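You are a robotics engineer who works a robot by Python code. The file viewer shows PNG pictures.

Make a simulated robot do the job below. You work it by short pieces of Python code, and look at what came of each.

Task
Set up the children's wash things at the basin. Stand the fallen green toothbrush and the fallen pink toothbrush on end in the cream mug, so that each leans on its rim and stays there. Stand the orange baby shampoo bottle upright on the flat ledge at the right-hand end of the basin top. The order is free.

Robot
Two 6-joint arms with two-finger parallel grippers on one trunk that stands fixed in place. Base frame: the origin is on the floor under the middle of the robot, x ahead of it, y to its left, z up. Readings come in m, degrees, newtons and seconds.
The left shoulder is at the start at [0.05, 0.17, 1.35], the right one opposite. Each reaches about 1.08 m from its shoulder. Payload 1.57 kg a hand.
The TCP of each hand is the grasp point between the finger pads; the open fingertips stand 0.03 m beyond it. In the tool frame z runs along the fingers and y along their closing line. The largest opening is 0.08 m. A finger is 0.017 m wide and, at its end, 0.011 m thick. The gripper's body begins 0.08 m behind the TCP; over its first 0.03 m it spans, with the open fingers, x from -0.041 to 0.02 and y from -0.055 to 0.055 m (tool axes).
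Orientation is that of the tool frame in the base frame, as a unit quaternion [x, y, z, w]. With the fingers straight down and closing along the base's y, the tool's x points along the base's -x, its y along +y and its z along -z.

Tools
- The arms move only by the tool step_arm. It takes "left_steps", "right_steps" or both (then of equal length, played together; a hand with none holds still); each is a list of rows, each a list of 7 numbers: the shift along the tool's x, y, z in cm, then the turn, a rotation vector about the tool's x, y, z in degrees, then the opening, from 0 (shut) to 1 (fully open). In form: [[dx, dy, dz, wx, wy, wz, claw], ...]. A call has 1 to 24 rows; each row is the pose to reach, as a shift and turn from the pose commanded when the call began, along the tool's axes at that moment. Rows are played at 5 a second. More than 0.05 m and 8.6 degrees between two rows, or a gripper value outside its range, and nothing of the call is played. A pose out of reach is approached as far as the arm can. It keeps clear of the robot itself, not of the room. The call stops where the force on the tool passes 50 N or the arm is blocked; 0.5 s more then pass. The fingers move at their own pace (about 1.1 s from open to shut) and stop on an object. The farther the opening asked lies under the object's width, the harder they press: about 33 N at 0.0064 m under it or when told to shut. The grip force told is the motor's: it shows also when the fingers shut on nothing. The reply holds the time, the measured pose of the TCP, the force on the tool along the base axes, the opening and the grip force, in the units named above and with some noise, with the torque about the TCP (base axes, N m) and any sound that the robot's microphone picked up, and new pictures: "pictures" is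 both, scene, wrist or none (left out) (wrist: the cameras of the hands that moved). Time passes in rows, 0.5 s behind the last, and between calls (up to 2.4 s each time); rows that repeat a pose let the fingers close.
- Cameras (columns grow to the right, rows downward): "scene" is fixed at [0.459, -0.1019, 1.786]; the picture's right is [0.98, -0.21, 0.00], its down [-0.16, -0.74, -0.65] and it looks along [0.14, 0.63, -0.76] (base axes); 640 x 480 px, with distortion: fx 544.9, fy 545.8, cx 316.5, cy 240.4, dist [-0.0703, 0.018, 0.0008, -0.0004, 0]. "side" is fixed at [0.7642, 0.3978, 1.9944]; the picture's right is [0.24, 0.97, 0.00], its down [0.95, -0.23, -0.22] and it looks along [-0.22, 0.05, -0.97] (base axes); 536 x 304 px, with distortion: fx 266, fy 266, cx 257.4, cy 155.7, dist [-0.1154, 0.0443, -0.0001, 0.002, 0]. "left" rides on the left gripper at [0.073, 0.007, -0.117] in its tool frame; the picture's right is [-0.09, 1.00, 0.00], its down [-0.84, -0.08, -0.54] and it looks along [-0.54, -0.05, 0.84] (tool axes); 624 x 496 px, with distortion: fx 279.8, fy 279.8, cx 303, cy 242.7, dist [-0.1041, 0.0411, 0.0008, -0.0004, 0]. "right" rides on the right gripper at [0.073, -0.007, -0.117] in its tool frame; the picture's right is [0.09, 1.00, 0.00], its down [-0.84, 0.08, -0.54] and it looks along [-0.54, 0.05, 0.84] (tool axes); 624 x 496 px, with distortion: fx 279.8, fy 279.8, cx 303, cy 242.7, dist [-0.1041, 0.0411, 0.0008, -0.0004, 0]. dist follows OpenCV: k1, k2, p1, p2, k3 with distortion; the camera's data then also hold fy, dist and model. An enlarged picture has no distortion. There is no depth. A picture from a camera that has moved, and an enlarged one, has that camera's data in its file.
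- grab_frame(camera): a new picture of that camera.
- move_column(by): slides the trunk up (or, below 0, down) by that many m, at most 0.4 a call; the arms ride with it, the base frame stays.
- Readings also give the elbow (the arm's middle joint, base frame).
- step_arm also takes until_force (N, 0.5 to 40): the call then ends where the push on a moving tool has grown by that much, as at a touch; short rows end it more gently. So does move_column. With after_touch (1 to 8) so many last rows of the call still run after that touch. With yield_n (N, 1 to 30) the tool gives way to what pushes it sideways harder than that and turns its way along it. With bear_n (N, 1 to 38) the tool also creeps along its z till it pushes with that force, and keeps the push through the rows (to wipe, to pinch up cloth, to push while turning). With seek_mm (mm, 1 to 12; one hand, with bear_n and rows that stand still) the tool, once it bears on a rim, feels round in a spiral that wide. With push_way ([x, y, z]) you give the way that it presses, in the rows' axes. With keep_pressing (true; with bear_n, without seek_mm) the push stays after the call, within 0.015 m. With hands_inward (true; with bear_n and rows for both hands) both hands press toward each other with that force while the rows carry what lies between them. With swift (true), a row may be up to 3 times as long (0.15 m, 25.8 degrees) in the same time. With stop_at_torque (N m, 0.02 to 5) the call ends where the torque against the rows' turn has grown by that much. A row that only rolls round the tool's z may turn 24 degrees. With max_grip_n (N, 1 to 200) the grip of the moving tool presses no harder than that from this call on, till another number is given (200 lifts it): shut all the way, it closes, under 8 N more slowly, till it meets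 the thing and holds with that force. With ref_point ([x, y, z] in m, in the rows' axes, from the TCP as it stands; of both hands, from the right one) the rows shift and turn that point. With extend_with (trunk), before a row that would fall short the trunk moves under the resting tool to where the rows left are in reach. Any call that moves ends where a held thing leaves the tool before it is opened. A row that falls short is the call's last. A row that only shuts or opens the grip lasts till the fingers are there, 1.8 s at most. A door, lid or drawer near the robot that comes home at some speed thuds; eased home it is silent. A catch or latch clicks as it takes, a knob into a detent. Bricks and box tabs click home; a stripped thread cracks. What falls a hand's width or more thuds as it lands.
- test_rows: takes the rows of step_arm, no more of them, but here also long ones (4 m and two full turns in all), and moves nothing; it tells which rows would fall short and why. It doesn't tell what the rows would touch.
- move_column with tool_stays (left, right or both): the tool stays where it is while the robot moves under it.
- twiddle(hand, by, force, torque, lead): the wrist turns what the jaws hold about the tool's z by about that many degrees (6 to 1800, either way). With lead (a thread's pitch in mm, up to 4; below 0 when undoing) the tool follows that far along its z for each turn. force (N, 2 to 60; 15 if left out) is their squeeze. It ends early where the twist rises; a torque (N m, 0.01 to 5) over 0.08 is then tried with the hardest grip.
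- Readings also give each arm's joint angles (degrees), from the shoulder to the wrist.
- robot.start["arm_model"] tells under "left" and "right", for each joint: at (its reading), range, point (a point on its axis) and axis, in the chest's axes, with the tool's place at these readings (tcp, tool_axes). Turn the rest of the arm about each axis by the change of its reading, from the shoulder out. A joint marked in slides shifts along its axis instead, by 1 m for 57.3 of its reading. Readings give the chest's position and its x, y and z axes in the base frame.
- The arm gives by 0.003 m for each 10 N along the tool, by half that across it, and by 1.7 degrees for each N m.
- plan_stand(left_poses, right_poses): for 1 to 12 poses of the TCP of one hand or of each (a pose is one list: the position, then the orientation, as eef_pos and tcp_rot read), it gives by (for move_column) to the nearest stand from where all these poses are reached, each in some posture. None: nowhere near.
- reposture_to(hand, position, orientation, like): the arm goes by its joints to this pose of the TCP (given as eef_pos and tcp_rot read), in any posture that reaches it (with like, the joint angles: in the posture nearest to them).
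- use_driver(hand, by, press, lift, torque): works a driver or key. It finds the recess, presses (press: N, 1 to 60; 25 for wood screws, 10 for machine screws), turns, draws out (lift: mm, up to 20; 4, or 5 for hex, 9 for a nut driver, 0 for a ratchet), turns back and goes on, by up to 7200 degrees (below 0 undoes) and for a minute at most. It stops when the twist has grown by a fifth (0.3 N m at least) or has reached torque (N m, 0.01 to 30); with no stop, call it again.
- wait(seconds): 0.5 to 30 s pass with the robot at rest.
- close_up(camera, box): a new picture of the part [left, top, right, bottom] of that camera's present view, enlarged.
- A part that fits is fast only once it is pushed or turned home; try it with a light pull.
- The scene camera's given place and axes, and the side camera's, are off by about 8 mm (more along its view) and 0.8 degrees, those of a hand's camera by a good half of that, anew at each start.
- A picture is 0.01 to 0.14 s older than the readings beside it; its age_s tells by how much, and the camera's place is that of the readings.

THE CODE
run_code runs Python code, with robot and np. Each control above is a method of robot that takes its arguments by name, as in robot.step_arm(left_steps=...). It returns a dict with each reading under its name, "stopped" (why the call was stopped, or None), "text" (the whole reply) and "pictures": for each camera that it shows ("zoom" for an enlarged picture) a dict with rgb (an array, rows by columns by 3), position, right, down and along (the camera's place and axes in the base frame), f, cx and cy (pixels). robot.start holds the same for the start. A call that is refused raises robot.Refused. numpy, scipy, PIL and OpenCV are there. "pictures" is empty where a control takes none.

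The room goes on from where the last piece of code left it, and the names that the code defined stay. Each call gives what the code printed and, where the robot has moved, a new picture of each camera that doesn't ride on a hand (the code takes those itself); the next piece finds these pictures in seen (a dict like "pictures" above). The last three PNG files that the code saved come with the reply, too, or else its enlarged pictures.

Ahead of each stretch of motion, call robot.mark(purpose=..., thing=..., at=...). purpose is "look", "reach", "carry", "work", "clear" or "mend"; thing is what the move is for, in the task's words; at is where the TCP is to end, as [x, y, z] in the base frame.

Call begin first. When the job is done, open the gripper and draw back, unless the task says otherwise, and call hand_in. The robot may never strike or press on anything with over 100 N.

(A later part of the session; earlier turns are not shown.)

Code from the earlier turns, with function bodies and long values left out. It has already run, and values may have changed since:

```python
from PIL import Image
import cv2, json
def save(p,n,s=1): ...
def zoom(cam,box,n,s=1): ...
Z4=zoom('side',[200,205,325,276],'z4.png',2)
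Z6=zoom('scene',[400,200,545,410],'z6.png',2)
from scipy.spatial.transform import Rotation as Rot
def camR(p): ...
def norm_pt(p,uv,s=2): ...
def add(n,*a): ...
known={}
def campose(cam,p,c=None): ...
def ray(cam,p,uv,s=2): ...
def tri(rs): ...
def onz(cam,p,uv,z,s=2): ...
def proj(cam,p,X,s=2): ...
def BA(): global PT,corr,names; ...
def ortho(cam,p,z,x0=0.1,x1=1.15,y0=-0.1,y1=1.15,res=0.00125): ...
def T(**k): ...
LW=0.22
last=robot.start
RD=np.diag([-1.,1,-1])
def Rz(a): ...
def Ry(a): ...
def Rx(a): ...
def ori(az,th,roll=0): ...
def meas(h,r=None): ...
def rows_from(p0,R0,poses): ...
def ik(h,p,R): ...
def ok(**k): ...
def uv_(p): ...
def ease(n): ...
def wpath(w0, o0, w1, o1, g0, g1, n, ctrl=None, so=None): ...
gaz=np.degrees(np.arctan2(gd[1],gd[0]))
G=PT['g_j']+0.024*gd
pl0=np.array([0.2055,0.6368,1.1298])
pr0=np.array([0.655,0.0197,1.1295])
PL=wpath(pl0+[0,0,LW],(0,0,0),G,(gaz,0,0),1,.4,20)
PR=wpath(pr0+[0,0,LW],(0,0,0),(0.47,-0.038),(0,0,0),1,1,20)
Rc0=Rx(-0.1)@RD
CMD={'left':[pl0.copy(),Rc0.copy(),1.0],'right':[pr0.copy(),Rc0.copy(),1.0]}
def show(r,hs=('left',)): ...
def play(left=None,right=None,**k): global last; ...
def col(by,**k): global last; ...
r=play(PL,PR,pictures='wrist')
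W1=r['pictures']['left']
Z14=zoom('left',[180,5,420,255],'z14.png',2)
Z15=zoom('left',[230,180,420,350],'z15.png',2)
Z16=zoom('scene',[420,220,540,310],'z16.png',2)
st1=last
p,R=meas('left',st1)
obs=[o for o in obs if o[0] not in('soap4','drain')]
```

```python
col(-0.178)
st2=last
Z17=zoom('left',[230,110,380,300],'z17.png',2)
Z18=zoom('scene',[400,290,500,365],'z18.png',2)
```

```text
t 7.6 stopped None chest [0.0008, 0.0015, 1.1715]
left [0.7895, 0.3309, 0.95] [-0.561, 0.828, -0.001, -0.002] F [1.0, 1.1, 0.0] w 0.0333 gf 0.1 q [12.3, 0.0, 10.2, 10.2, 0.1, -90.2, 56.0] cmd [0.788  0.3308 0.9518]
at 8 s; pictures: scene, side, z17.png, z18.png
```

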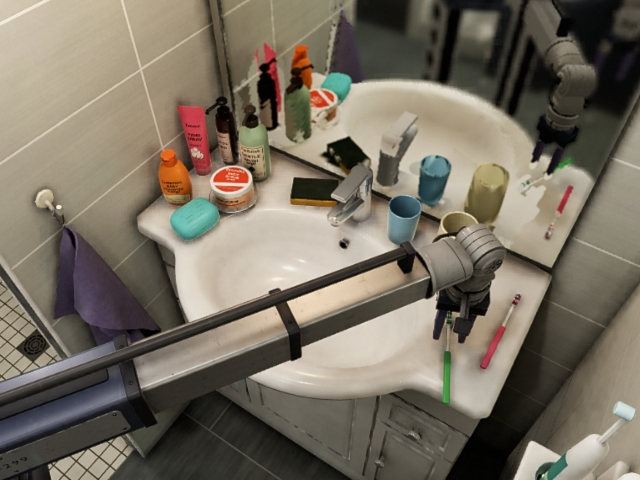

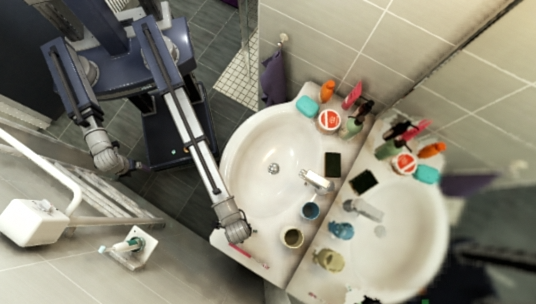

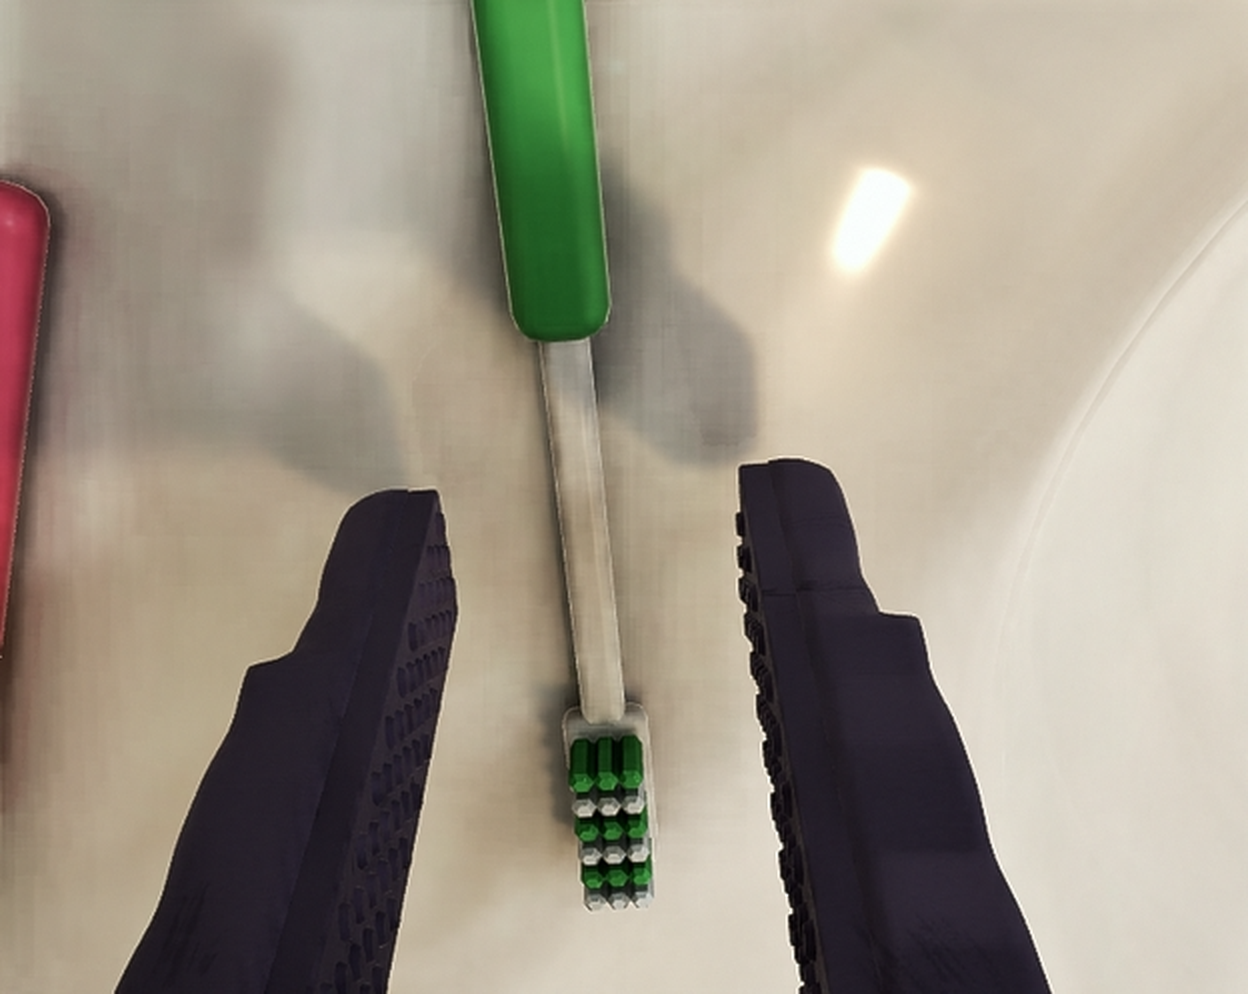

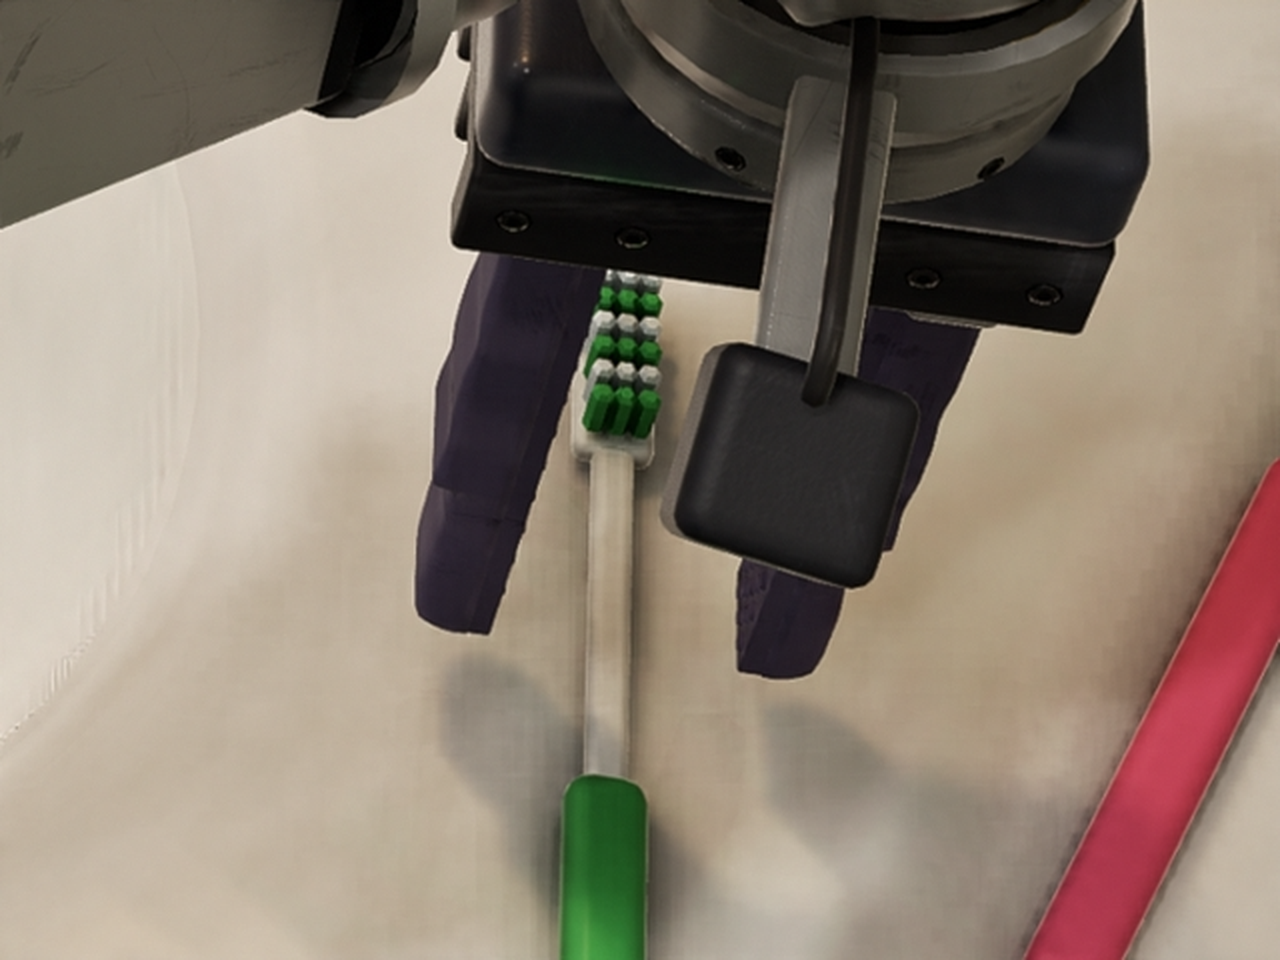

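```python
add('g_j',('left',Z17,(565,340))); add('g_h',('left',Z17,(603,712))); add('g_tip',('left',Z17,(618,901)))
add('g_tuft1',('left',Z17,(607,781)),('scene',Z18,(625,396)),('left',Z14,(635,692)))
p,R=meas('left',st2)
known['f2+']=p+R@[0.0075,0.017,0.03]; known['f2-']=p+R@[0.0075,-0.017,0.03]
add('f2+',('left',Z17,(739,466)),('scene',Z18,(489,634)))
add('f2-',('left',Z17,(438,490)),('scene',Z18,(739,670)))
BA()
print('neck w',np.linalg.norm(onz('left',Z17,(557,520),.906)-onz('left',Z17,(607,516),.906)),'handle w',np.linalg.norm(onz('left',Z17,(492,200),.906)-onz('left',Z17,(601,190),.906)))
for n in ('g_end','g_j','g_h','g_tip'): print(n,R.T@(PT[n]-p))
Z19=zoom('scene',[465,290,545,375],'z19.png',2)
```

```text
scene [ 3.6216  4.7209 -7.6857] [-0.2261 -0.7833  0.0116]
side [ 0.6384 -0.1797  0.815 ] [0.3978 0.0467 0.092 ]
left [ 3.5505  1.6955 -6.7445] [-0.0542 -0.037  -0.066 ]
right [3.0041 2.3718 0.9987] [-0.077   0.1265  0.0036]
g_end [0.7452 0.2175 0.9066] [1.1, 1.0, 1.3, 1.2] [1.1 1.1 2.4]
g_j [0.7821 0.3112 0.9083] [0.6, 0.3, 0.7, 0.4, 0.5] [1.  1.1 2.3]
g_h [0.8027 0.362  0.9065] [1.0, 0.2, 0.1, 0.6, 0.6] [1.  1.3 2.3]
p_end [0.8328 0.2668 0.9049] [0.6, 0.6, 0.2, 0.0] [1.2 1.1 2.4]
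p_j [0.903  0.3379 0.9088] [0.1, 0.5, 0.3, 0.2] [1.3 1.3 2.5]
p_h [0.9407 0.3761 0.9073] [0.3, 0.5, 0.2, 0.5] [1.4 1.4 2.5]
g_tip [0.8124 0.3862 0.9163] [0.9, 0.3, 0.4, 0.8, 0.8] [1.  1.4 2.3]
p_tip [0.959  0.3942 0.918 ] [0.2, 0.1, 0.1, 0.2] [1.5 1.5 2.4]
mug [0.8623 0.5086 1.0117] [0.3, 0.8, 0.5] [1.1 1.6 2.3]
cap [0.3249 0.8116 1.0372] [0.6, 0.6, 0.4] [0.9 1.2 1.7]
cornerA [0.222  0.7859 0.8904] [0.5, 1.9, 2.3] [1.2 1.5 2.7]
soap3 [0.3345 0.7037 0.9457] [3.6, 0.9, 1.2] [1.  1.2 1.9]
tileX [0.3077 0.8768 1.004 ] [0.0, 0.0] [1.3 2.2 2.8]
tileX2 [0.3083 0.8769 1.2043] [0.0, 0.0] [1.7 2.7 3. ]
hooktip [0.1364 0.6422 1.0933] [0.5, 0.5] [1.  1.1 1.8]
estop [0.2004 0.0469 0.2586] [0.4, 0.2] [3.3 4.6 8.8]
holderled [0.7131 0.0001 1.1238] [0.6, 0.3] [2.  1.6 3.1]
holder_c1 [ 0.695  -0.0007  1.1151] [0.3, 0.1] [2.  1.7 3.3]
holder_c2 [0.7612 0.0676 1.1174] [0.2, 0.1] [1.9 1.5 2.6]
etb_head [0.7504 0.0133 1.3462] [0.0, 0.0] [1.8 1.6 2.6]
tube_top_r [0.4137 0.8892 1.0857] [1.4, 1.1] [1.3 2.2 2.7]
tube_top_l [0.3577 0.9087 1.0856] [0.2, 0.2] [1.2 2.2 2.7]
Lf+ [0.2059 0.6781 1.0989] [3.7, 1.0] [1.1 1.1 1.3]
Lf- [0.2057 0.5898 1.0981] [2.4, 0.8] [1.1 1.1 1.4]
f1+ [0.7698 0.3302 1.0992] [0.4, 0.4] [0.9 1.  1.3]
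f1- [0.8024 0.3171 1.099 ] [0.3, 0.4] [0.9 0.9 1.3]
g_tuft1 [0.8054 0.3677 0.9137] [0.4, 0.3, 0.4] [1.4 2.  3.7]
f2+ [0.7696 0.3304 0.92  ] [0.2, 0.1] [0.9 1.  1.4]
f2- [0.8023 0.3174 0.92  ] [0.1, 0.1] [0.9 0.9 1.4]
neck w 0.006516402984518931 handle w 0.01253853073106996
g_end [ 0.1215 -0.0009  0.044 ]
g_j [ 0.0208 -0.0005  0.0418]
g_h [-0.034  -0.0008  0.0434]
g_tip [-0.06   -0.0008  0.0335]
at 8 s; pictures: z19.png
```

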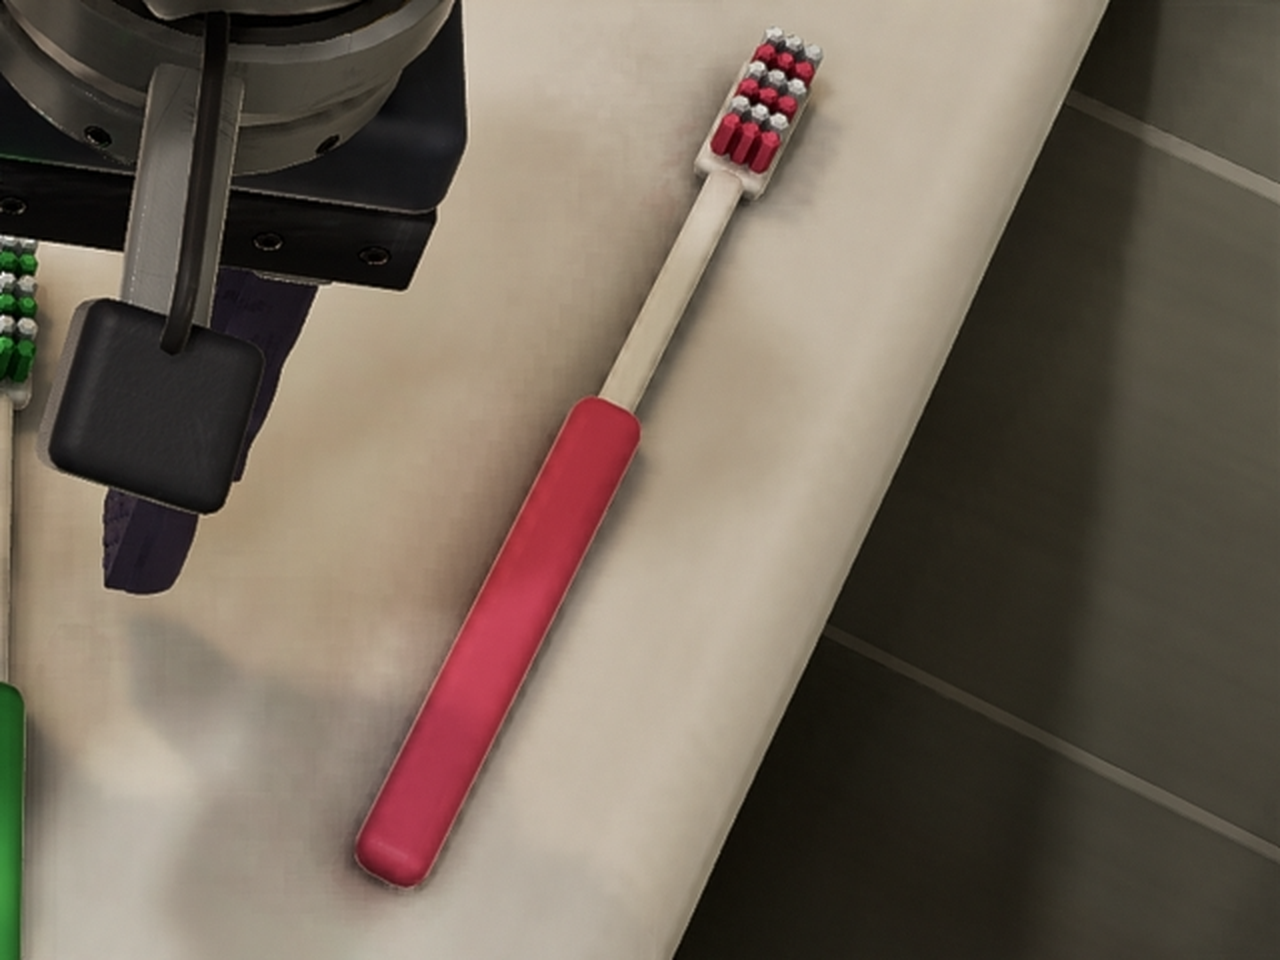

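```python
r=col(-0.0195,until_force=4)
print(r['text'])
Z20=zoom('left',[250,140,360,260],'z20.png',1.5)
Z21=zoom('scene',[400,290,500,365],'z21.png',1.5)
```

```text
t 9.5 stopped None chest [-0.0005, 0.0001, 1.1518]
left [0.7885, 0.3331, 0.9331] [-0.561, 0.828, -0.001, -0.002] F [0.5, 0.3, -0.7] w 0.0333 gf 0.1 q [12.3, 0.0, 10.2, 10.2, 0.1, -90.2, 56.0] cmd [0.788  0.3308 0.9323]
time_s: 9.5
left_eef_pos: [0.7885, 0.3331, 0.9331]
left_tcp_rot: [-0.561, 0.828, -0.001, -0.002]
left_wrist_force: [0.5, 0.3, -0.7]
left_torque: [-0.02, 0.0, 0.03]
left_width: 0.0333
left_grip_force: 0.1
left_joint angles: [12.3, 0.0, 10.2, 10.2, 0.1, -90.2, 56.0]
left_elbow: [0.6899, 0.3108, 1.15]
right_eef_pos: [0.4707, -0.0381, 0.9315]
right_tcp_rot: [0.0, 1.0, 0.0, 0.0]
right_wrist_force: [-0.2, 0.4, 0.0]
right_torque: [-0.04, 0.02, 0.01]
right_width: 0.0797
right_grip_force: 0.0
right_joint angles: [-17.4, 0.0, 0.3, 2.0, -0.1, -90.0, 17.4]
right_elbow: [0.3727, -0.0677, 1.1511]
trunk travel left (down, up): [-0.657, 0.313]
chest position: [-0.0005, 0.0001, 1.1518]
chest axes: [[1.0, 0.0, -0.0005], [0.0, 1.0, -0.0004], [0.0005, 0.0004, 1.0]]
at 10 s; pictures: scene, side, z20.png, z21.png
```

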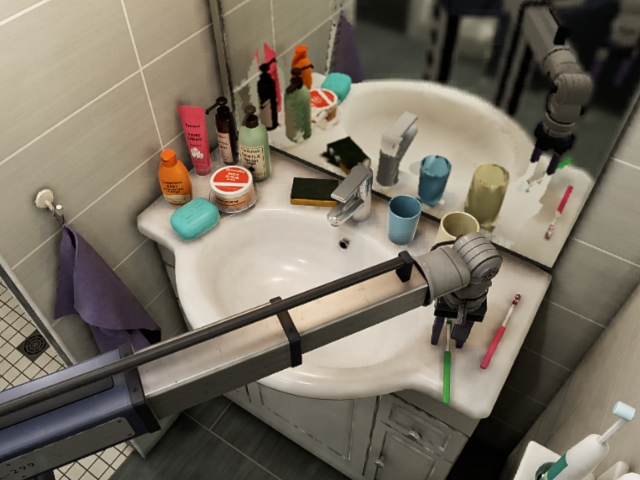

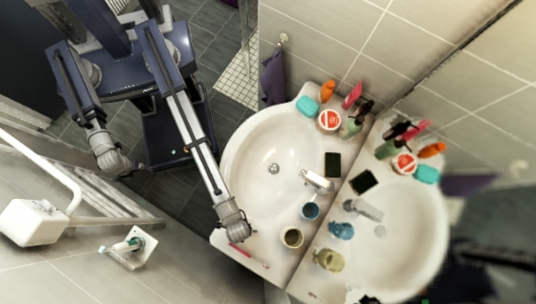

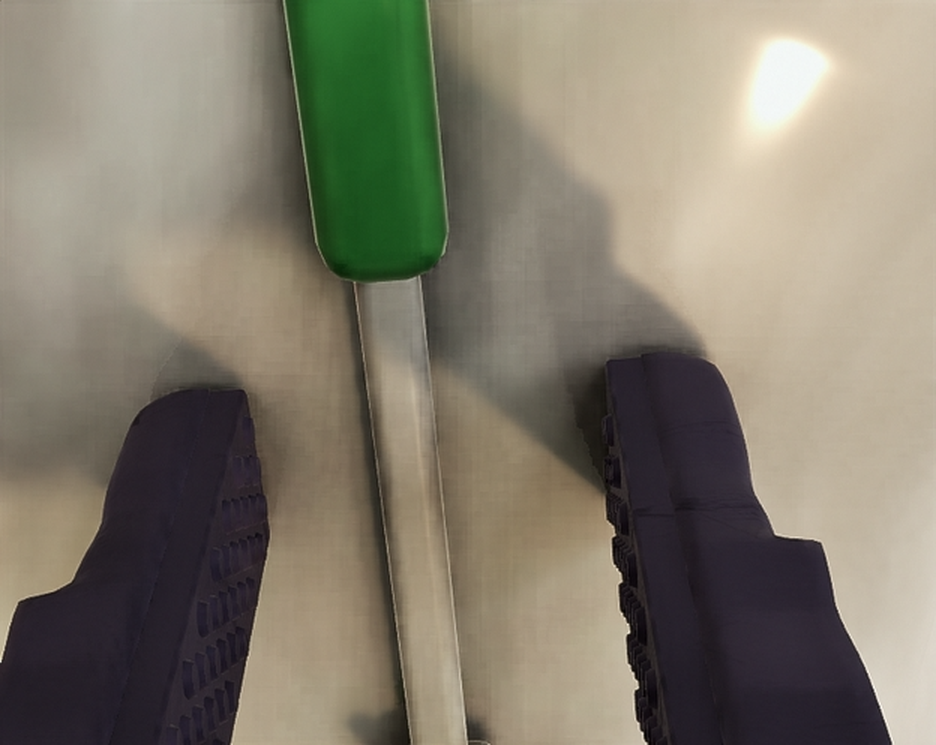

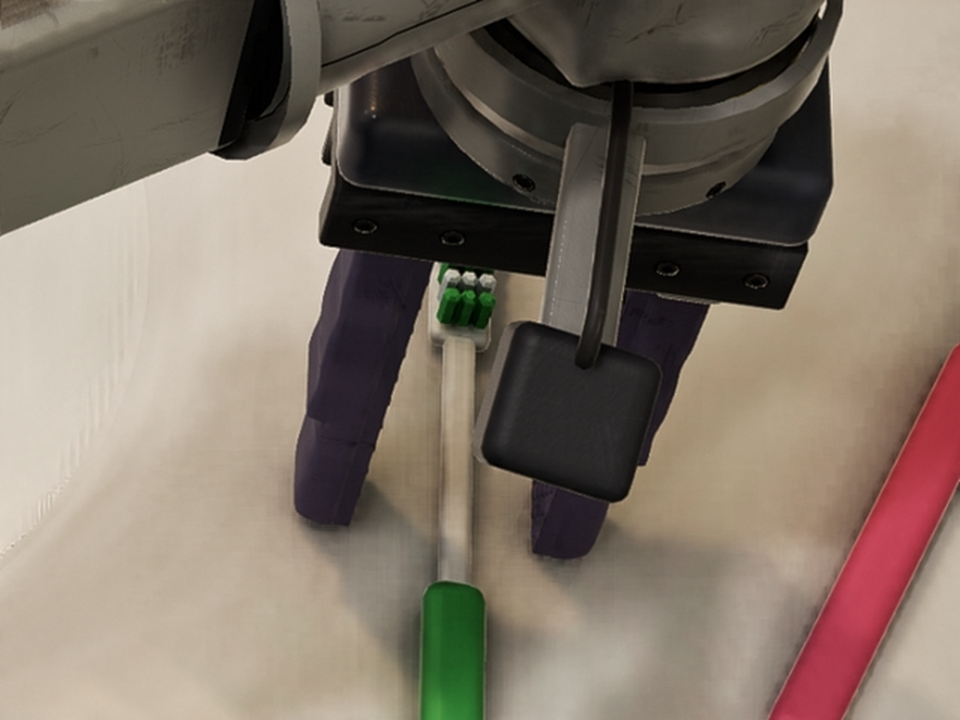

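```python
def enh(p,box,s=4,lo=70,hi=210):
    a=np.asarray(p['rgb']).astype(float)[box[1]:box[3],box[0]:box[2]]
    a=np.clip((a-lo)/(hi-lo),0,1)*255
    return cv2.resize(a.astype('uint8'),None,fx=s,fy=s,interpolation=cv2.INTER_CUBIC)
Image.fromarray(np.vstack([enh(Z18,(170,270,490,450),3,30,220),enh(Z21,(170,270,490,450),3,30,220)])).save('e.png')
for i in range(3):
    q=robot.grab_frame(camera='left')['pictures']['left']; print(q['position'])
print(Z17['position'],Z20['position'],Z14['position'])
```

```text
[0.756  0.266  1.0487]
[0.756  0.266  1.0487]
[0.756  0.266  1.0487]
[0.7562 0.2646 1.0677] [0.756  0.266  1.0487] [0.7569 0.2647 1.245 ]
at 10 s; pictures: e.png
```

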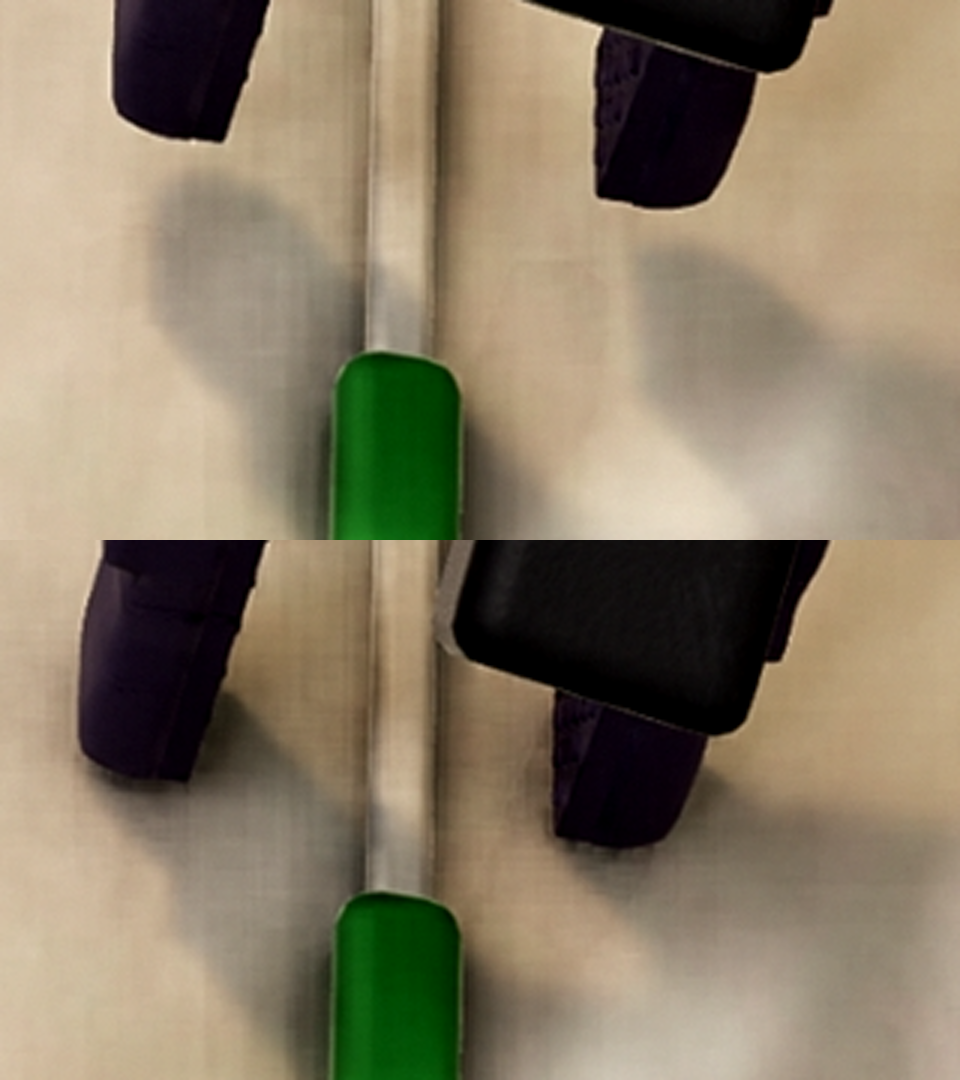

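```python
def grip(g,h='left',**k):
    p,R,_=CMD[h]; return play(**{h:[(p,R,g)]},**k)
r=grip(0,max_grip_n=18)
Z22=zoom('left',[200,20,400,280],'z22.png',1.5)
```

```text
t 12.8 stopped None chest [-0.0005, 0.0001, 1.1518]
left [0.7884, 0.3307, 0.9311] [-0.561, 0.828, 0.004, 0.0] F [1.0, -0.3, -0.3] w 0.0051 gf 17.2 q [12.2, 0.0, 10.2, 10.2, -0.3, -90.2, 56.1] cmd [0.788  0.3308 0.9323]
left_mean force [0.07, -0.05, 0.14]
right_mean force [-0.05, -0.08, -0.11]
left joints allow a turn about the tool's z of [220.0, -110.0]
at 13 s; pictures: scene, side, z22.png
```

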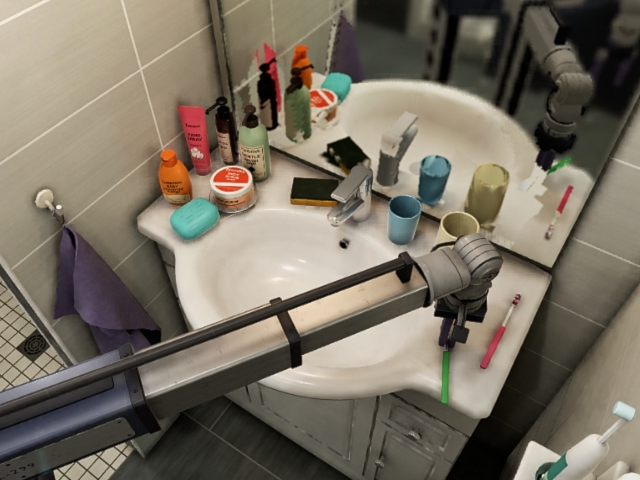

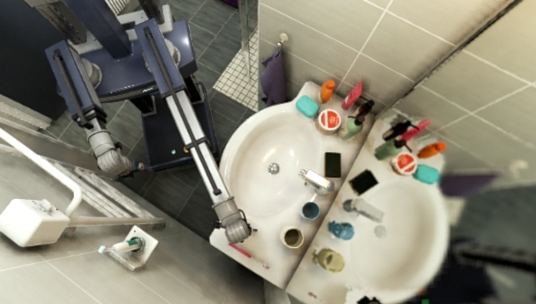

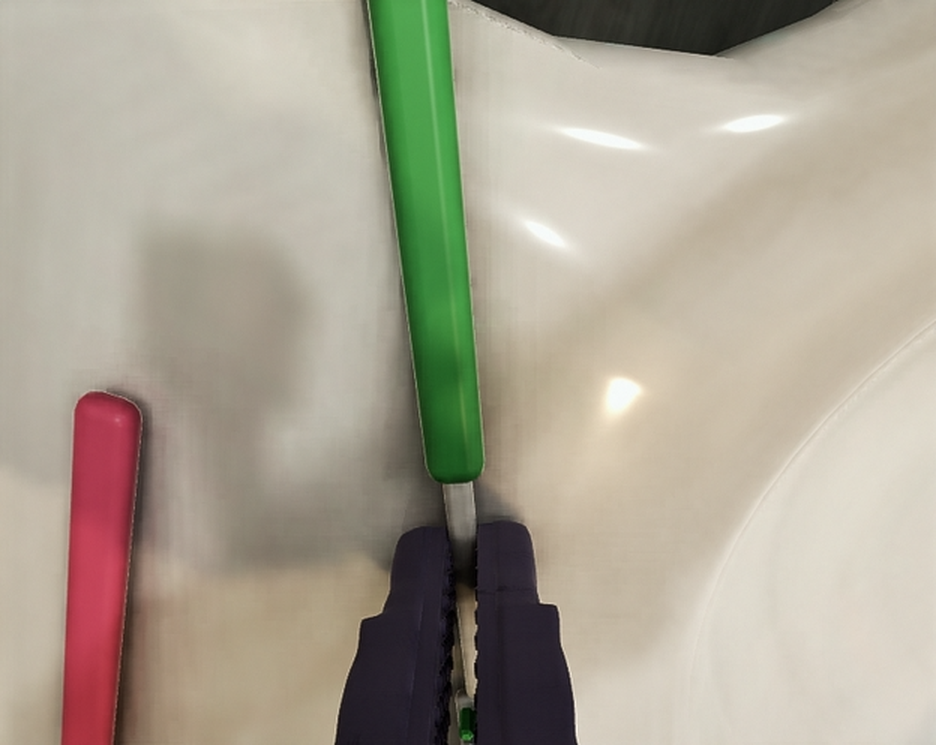

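```python
MUG=PT['mug'].copy(); ZC=0.900
def rpath(ref,xy1,o0,o1,g1,n,ctrl=None,so=None,sp=None,sg=None,start=None):
    # point ref (tool frame) runs on a curve in plan view; the wrist stays level
    p0,R0_,g0=CMD['left'] if start is None else start
    ref=np.array(ref,float); wz=(p0-LW*R0_[:,2])[2]; a=(p0+R0_@ref)[:2]; b=np.array(xy1[:2],float); c=(a+b)/2 if ctrl is None else np.array(ctrl)
    out=[]
    for s in ease(n):
        q=s if so is None else so(s); t=s if sp is None else sp(s); k=s if sg is None else sg(s)
        R=ori(*(np.array(o0)*(1-q)+np.array(o1)*q)); xy=(1-t)**2*a+2*t*(1-t)*c+t*t*b
        p=np.array([*(xy-(R@ref)[:2]),wz+LW*R[2,2]]); out.append((p,R,g0+(g1-g0)*k))
    return out
def cyl_d(P,c,r,z0,z1):
    dr=np.hypot(P[:,0]-c[0],P[:,1]-c[1])-r; dz=np.maximum(P[:,2]-z1,z0-P[:,2])
    return np.where((dr<0)&(dz<0),np.maximum(dr,dz),np.hypot(np.maximum(dr,0),np.maximum(dz,0)))
def boxpts(x,y,z,n=5):
    return np.array(np.meshgrid(np.linspace(*x,n),np.linspace(*y,n),np.linspace(*z,n))).reshape(3,-1).T
def handpts(w):
    L=[boxpts((-.041,.02),(-.055,.055),(-.11,-.08)),boxpts((-.045,.04),(-.05,.05),(-.22,-.11)),boxpts((.055,.095),(-.012,.026),(-.145,-.11)),boxpts((-.055,.055),(-.055,.055),(-.27,-.18))]
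    for s in(1,-1):
        L+=[boxpts((-.0085,.0085),(s*w/2,s*(w/2+.012)),(0,.03)),boxpts((-.0085,.0085),(s*w/2,s*(w/2+.016)),(-.08,0.005),7)]
    return np.vstack(L)
BR=np.array([[x,0,.026] for x in np.linspace(-.062,.1215,30)])
def mugxy(az,a,b): return MUG[:2]+(Rz(az)@[a,b,0])[:2]
st=[CMD['left'][0]+[0,0,.07],CMD['left'][1],0]
AZ=24; GE=np.array([.1215,0,.026])
PG=rpath(GE,mugxy(AZ,-.016,.010),(gaz,0,0),(AZ,74,0),0,16,so=lambda s:1-(1-s)**1.35,sp=lambda s:s**1.3,start=st)
for p,R,g in PG:
    B=p+BR@R.T; H=p+handpts(.006)@R.T
    print(ik('left',p,R).round(3),B[-1],round(cyl_d(B,MUG,.04,.9,1.012).min(),3),round(cyl_d(H,MUG,.04,.9,1.012).min(),3),round(H[:,2].min(),3))
def steps(P,st=None):
    st=CMD['left'] if st is None else st
    Q=[st]+list(P); return max(np.linalg.norm(a[0]-b[0]) for a,b in zip(Q,Q[1:])),max(np.degrees(Rot.from_matrix(a[1].T@b[1]).magnitude()) for a,b in zip(Q,Q[1:]))
print(steps(PG,st))
```

```text
[ 11.984   0.754   1.222   0.933 -89.365 -55.78 ] [0.7436 0.2186 0.974 ] 0.09 0.133 0.972
[ 11.199   0.751   1.222   3.658 -87.398 -54.625] [0.7451 0.223  0.9675] 0.086 0.137 0.972
[ 10.124   0.746   1.222   7.939 -83.909 -52.734] [0.7485 0.2329 0.9589] 0.079 0.129 0.975
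[  9.006   0.736   1.222  13.37  -78.604 -50.262] [0.7542 0.2496 0.9512] 0.072 0.115 0.981
[  8.328   0.723   1.222  18.155 -72.818 -47.984] [0.7608 0.2689 0.948 ] 0.067 0.101 0.992
[  8.125   0.708   1.222  22.233 -66.628 -45.858] [0.768  0.2901 0.9492] 0.069 0.088 1.005
[  8.426   0.692   1.222  25.551 -60.088 -43.791] [0.7758 0.3129 0.9542] 0.078 0.076 1.021
[  9.249   0.677   1.222  28.017 -53.263 -41.655] [0.784  0.337  0.9624] 0.083 0.071 1.039
[ 10.587   0.663   1.222  29.478 -46.247 -39.262] [0.7927 0.3622 0.9731] 0.08 0.069 1.058
[ 12.404   0.652   1.222  29.682 -39.178 -36.326] [0.8017 0.3886 0.9857] 0.07 0.073 1.078
[ 14.628   0.645   1.222  28.209 -32.264 -32.388] [0.811  0.4159 0.9994] 0.055 0.086 1.087
[ 17.144   0.643   1.222  24.358 -25.815 -26.7  ] [0.8207 0.4441 1.0132] 0.035 0.103 1.091
[ 19.787   0.646   1.222  17.186 -20.336 -18.254] [0.8305 0.473  1.026 ] 0.016 0.119 1.096
[ 21.655   0.653   1.222   9.716 -17.392 -10.172] [0.8377 0.4941 1.0337] 0.022 0.129 1.099
[ 22.716   0.658   1.222   4.776 -16.233  -4.974] [0.8421 0.5069 1.0371] 0.025 0.132 1.1
[ 23.043   0.661   1.222   3.335 -16.028  -3.469] [0.8436 0.5112 1.0377] 0.026 0.133 1.101
(np.float64(0.028236838406991475), np.float64(8.752956641585472))
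at 13 s; pictures: none, as the robot has not moved
```

```python
st=[CMD['left'][0]+[0,0,.08],CMD['left'][1],0]
PG=rpath(GE,mugxy(AZ,-.016,.010),(gaz,0,0),(AZ,74,0),0,18,so=lambda s:1-(1-s)**1.4,sp=lambda s:s**1.45,start=st)
print(steps(PG,st),min(cyl_d(p+BR@R.T,MUG,.04,.9,1.012).min() for p,R,g in PG))
pe,Re,_=PG[-1]; dz=(pe+Re@GE)[2]-0.91
robot.mark(purpose='carry',thing='green toothbrush',at=[float(x) for x in pe-[0,0,dz]])
r=col(0.08)
if r['stopped'] is None and r['left_width']>0.003:
    r=play(PG,pictures='wrist'); save(r['pictures']['left'],'w2.png',1.5)
    Z23=zoom('side',[240,205,350,268],'z23.png',2)
    Z24=zoom('scene',[390,100,550,280],'z24.png',2)
    st3=last
```

```text
(np.float64(0.026831619799211906), np.float64(7.950158655286775)) 0.0282835549655108
t 14.3 stopped None chest [0.0007, 0.0004, 1.2309]
left [0.7877, 0.3306, 1.0117] [-0.561, 0.828, 0.004, 0.0] F [0.4, -0.9, -0.2] w 0.0051 gf 16.9 q [12.2, 0.0, 10.2, 10.2, -0.3, -90.2, 56.1] cmd [0.788  0.3308 1.0123]
t 18.3 stopped None chest [0.0005, 0.0006, 1.231]
left [0.8511, 0.5152, 1.1703] [-0.165, 0.781, 0.127, 0.589] F [-0.6, -0.2, 0.4] w 0.0051 gf 16.7 q [23.0, 0.0, 7.5, 7.4, -4.1, -16.0, 4.0] cmd [0.8514 0.5147 1.1717]
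left joints allow a turn about the tool's z of [170.0, -170.0]
at 18 s; pictures: scene, side, w2.png, z23.png, z24.png
```

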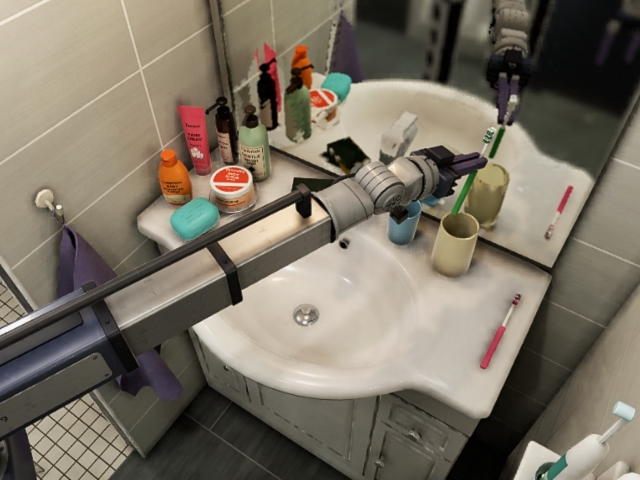

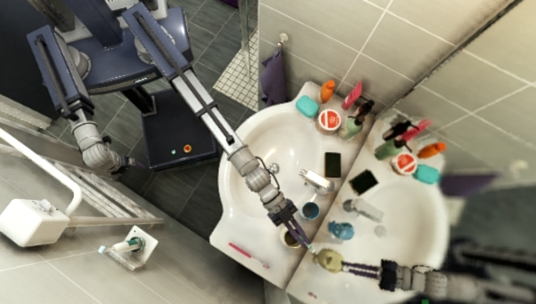

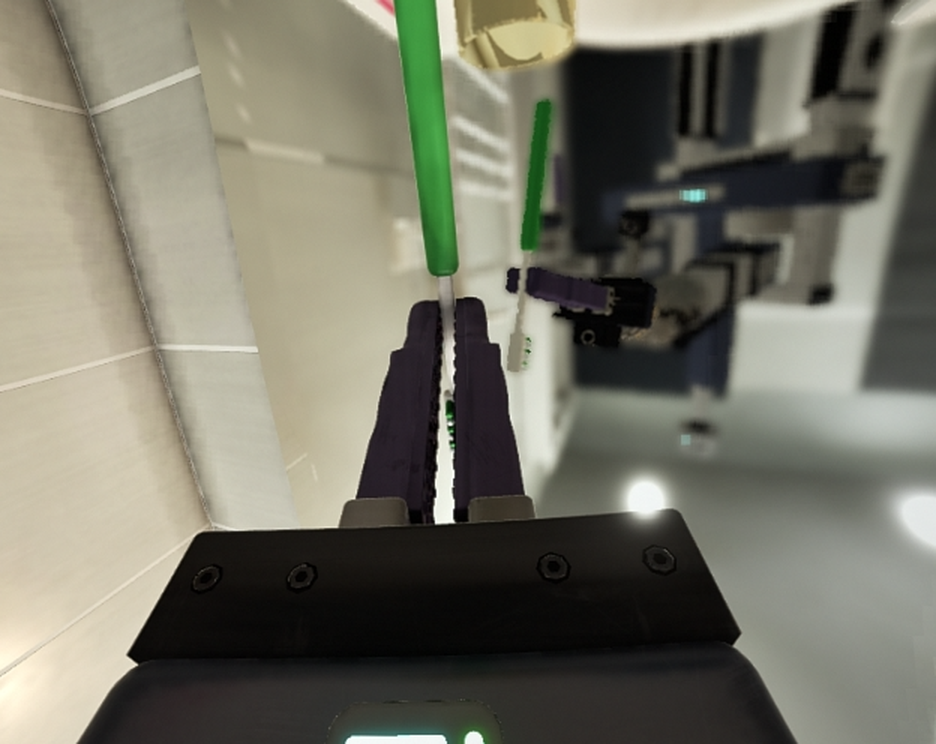

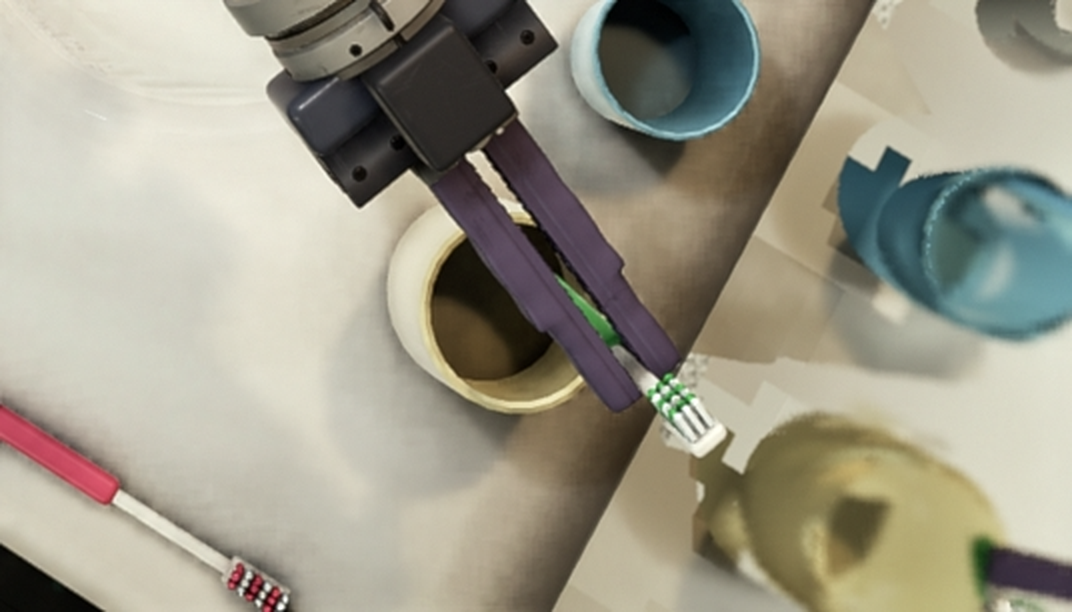

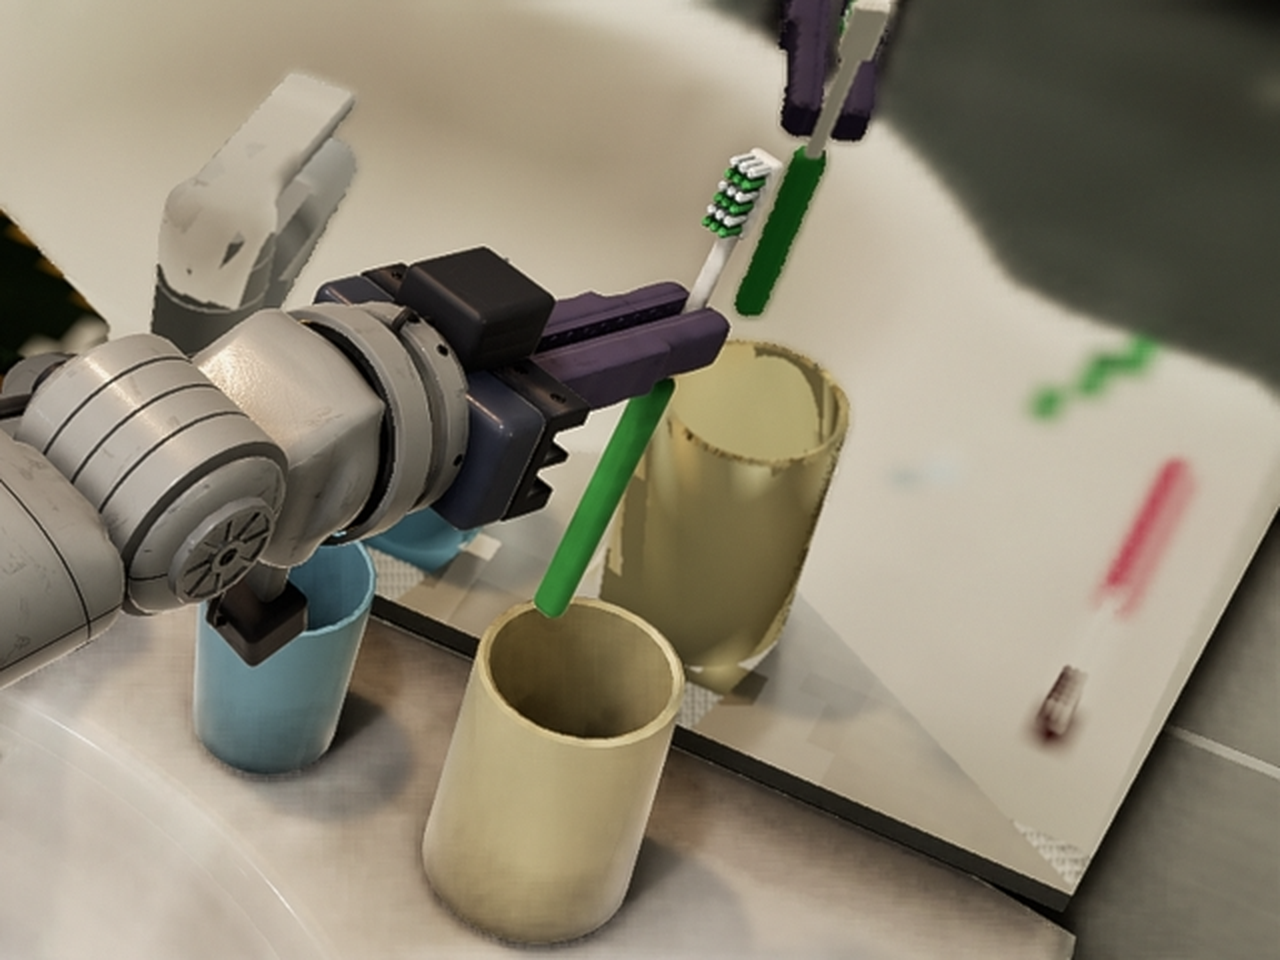

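```python
p,R=meas('left')
print('pred end',p+R@GE,proj('scene',Z24,p+R@GE),'seen (550,611)')
print('pred tip',proj('scene',Z24,p+R@[-.063,0,.027]),proj('side',Z23,p+R@[-.063,0,.027]))
x,e=tri([ray('scene',Z24,(768,157)),ray('side',Z23,(709,439))]); print(R.T@(x-p),e)
o,d=ray('scene',Z24,(550,611)); t=((p-o)@R[:,1])/(d@R[:,1]); x=o+t*d; print('end in tool',R.T@(x-p),'rel mug',Rz(-AZ)@(x-MUG))
# floor of mug: edge seen in Z4
for z in (0.902,0.906,0.91,0.915,0.92):
    print(z,[round(float(np.linalg.norm((onz('side',Z4,uv,z)-MUG)[:2])),4) for uv in [(808,201),(830,226),(840,262),(832,298),(808,326),(770,340)]])
print('blue',tri([ray('scene',Z6,(326,28)),ray('side',Z23,(678,58))]))
H=p+handpts(.006)@R.T-[0,0,.138]; print(cyl_d(H,MUG,.037,.9,1.012).min(),cyl_d(H,(0.788,0.598),.034,.9,.99).min(),H[:,2].min())
```

```text
pred end [0.8433 0.5123 1.0463] [[544.4489 610.5947]] seen (550,611)
pred tip [[767.9617 152.8062]] [[718.3298 441.6935]]
[-0.063  -0.0018  0.0246] [0.1, 0.1]
end in tool [ 0.1228 -0.      0.0299] rel mug [-0.0125  0.0111  0.0323]
0.902 [0.0347, 0.035, 0.0351, 0.035, 0.0349, 0.0357]
0.906 [0.0345, 0.0345, 0.0345, 0.0343, 0.0343, 0.0353]
0.91 [0.0343, 0.0341, 0.0339, 0.0336, 0.0337, 0.0349]
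0.915 [0.0341, 0.0336, 0.0332, 0.0328, 0.033, 0.0344]
0.92 [0.0339, 0.0331, 0.0324, 0.032, 0.0322, 0.034]
blue (array([0.7847, 0.5997, 0.9916]), [1.5, 1.5])
0.0038433557680384034 0.060786010432863774 0.9710382097824913
at 18 s; pictures: none, as the robot has not moved
```

```python
r=col(-0.134)
Z25=zoom('scene',[400,175,520,285],'z25.png',2)
save(robot.grab_frame(camera='left')['pictures']['left'],'w3.png',1.5)
```

```text
t 20.4 stopped None chest [-0.001, 0.0007, 1.0991]
left [0.8517, 0.5149, 1.037] [-0.165, 0.781, 0.127, 0.588] F [-0.4, -0.6, 0.6] w 0.0051 gf 17.7 q [23.0, 0.0, 7.5, 7.4, -4.1, -16.1, 4.0] cmd [0.8514 0.5147 1.0377]
at 20 s; pictures: scene, side, z25.png, w3.png
```

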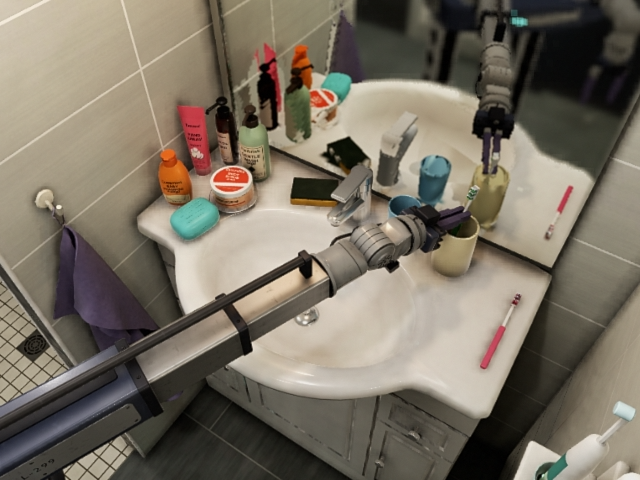

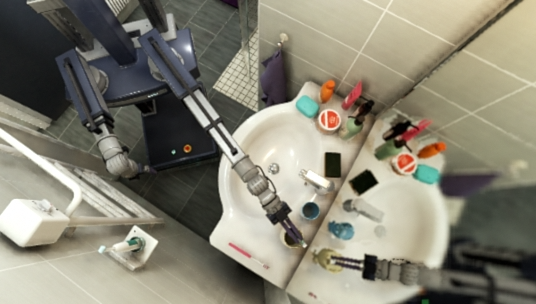

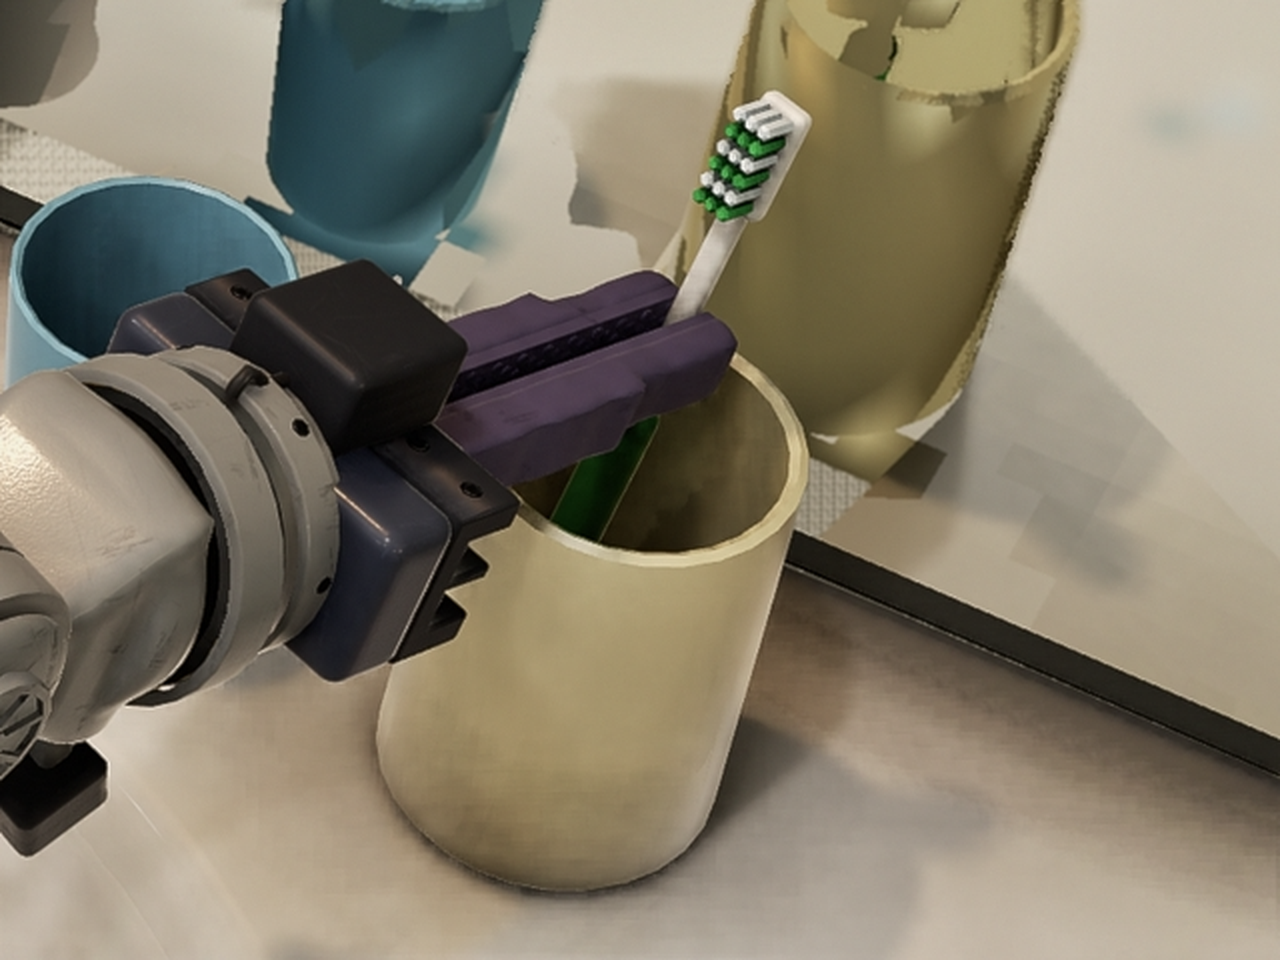

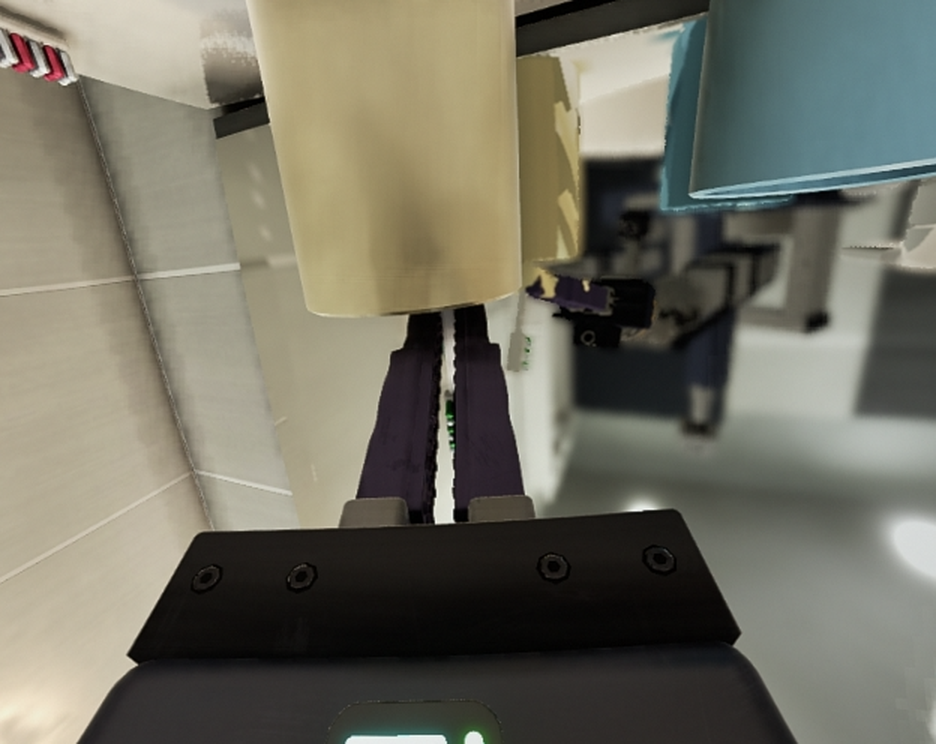

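```python
robot.mark(purpose='clear',thing='green toothbrush',at=[float(x) for x in CMD['left'][0]+[0,0,.10]])
r=grip(0.4)
Z26=zoom('scene',[400,175,520,285],'z26.png',1.5)
Z27=zoom('side',[250,212,340,263],'z27.png',2)
```

```text
t 21.2 stopped None chest [-0.001, 0.0007, 1.0991]
left [0.8519, 0.5145, 1.0367] [-0.166, 0.783, 0.127, 0.586] F [-0.8, 0.6, 0.2] w 0.0324 gf 0.1 q [22.9, 0.0, 7.5, 7.4, -4.2, -16.2, 4.1] cmd [0.8514 0.5147 1.0377]
left_mean force [-0.07, -0.24, 0.05]
right_mean force [-0.03, 0.08, 0.07]
left joints allow a turn about the tool's z of [170.0, -170.0]
at 21 s; pictures: scene, side, z26.png, z27.png
```

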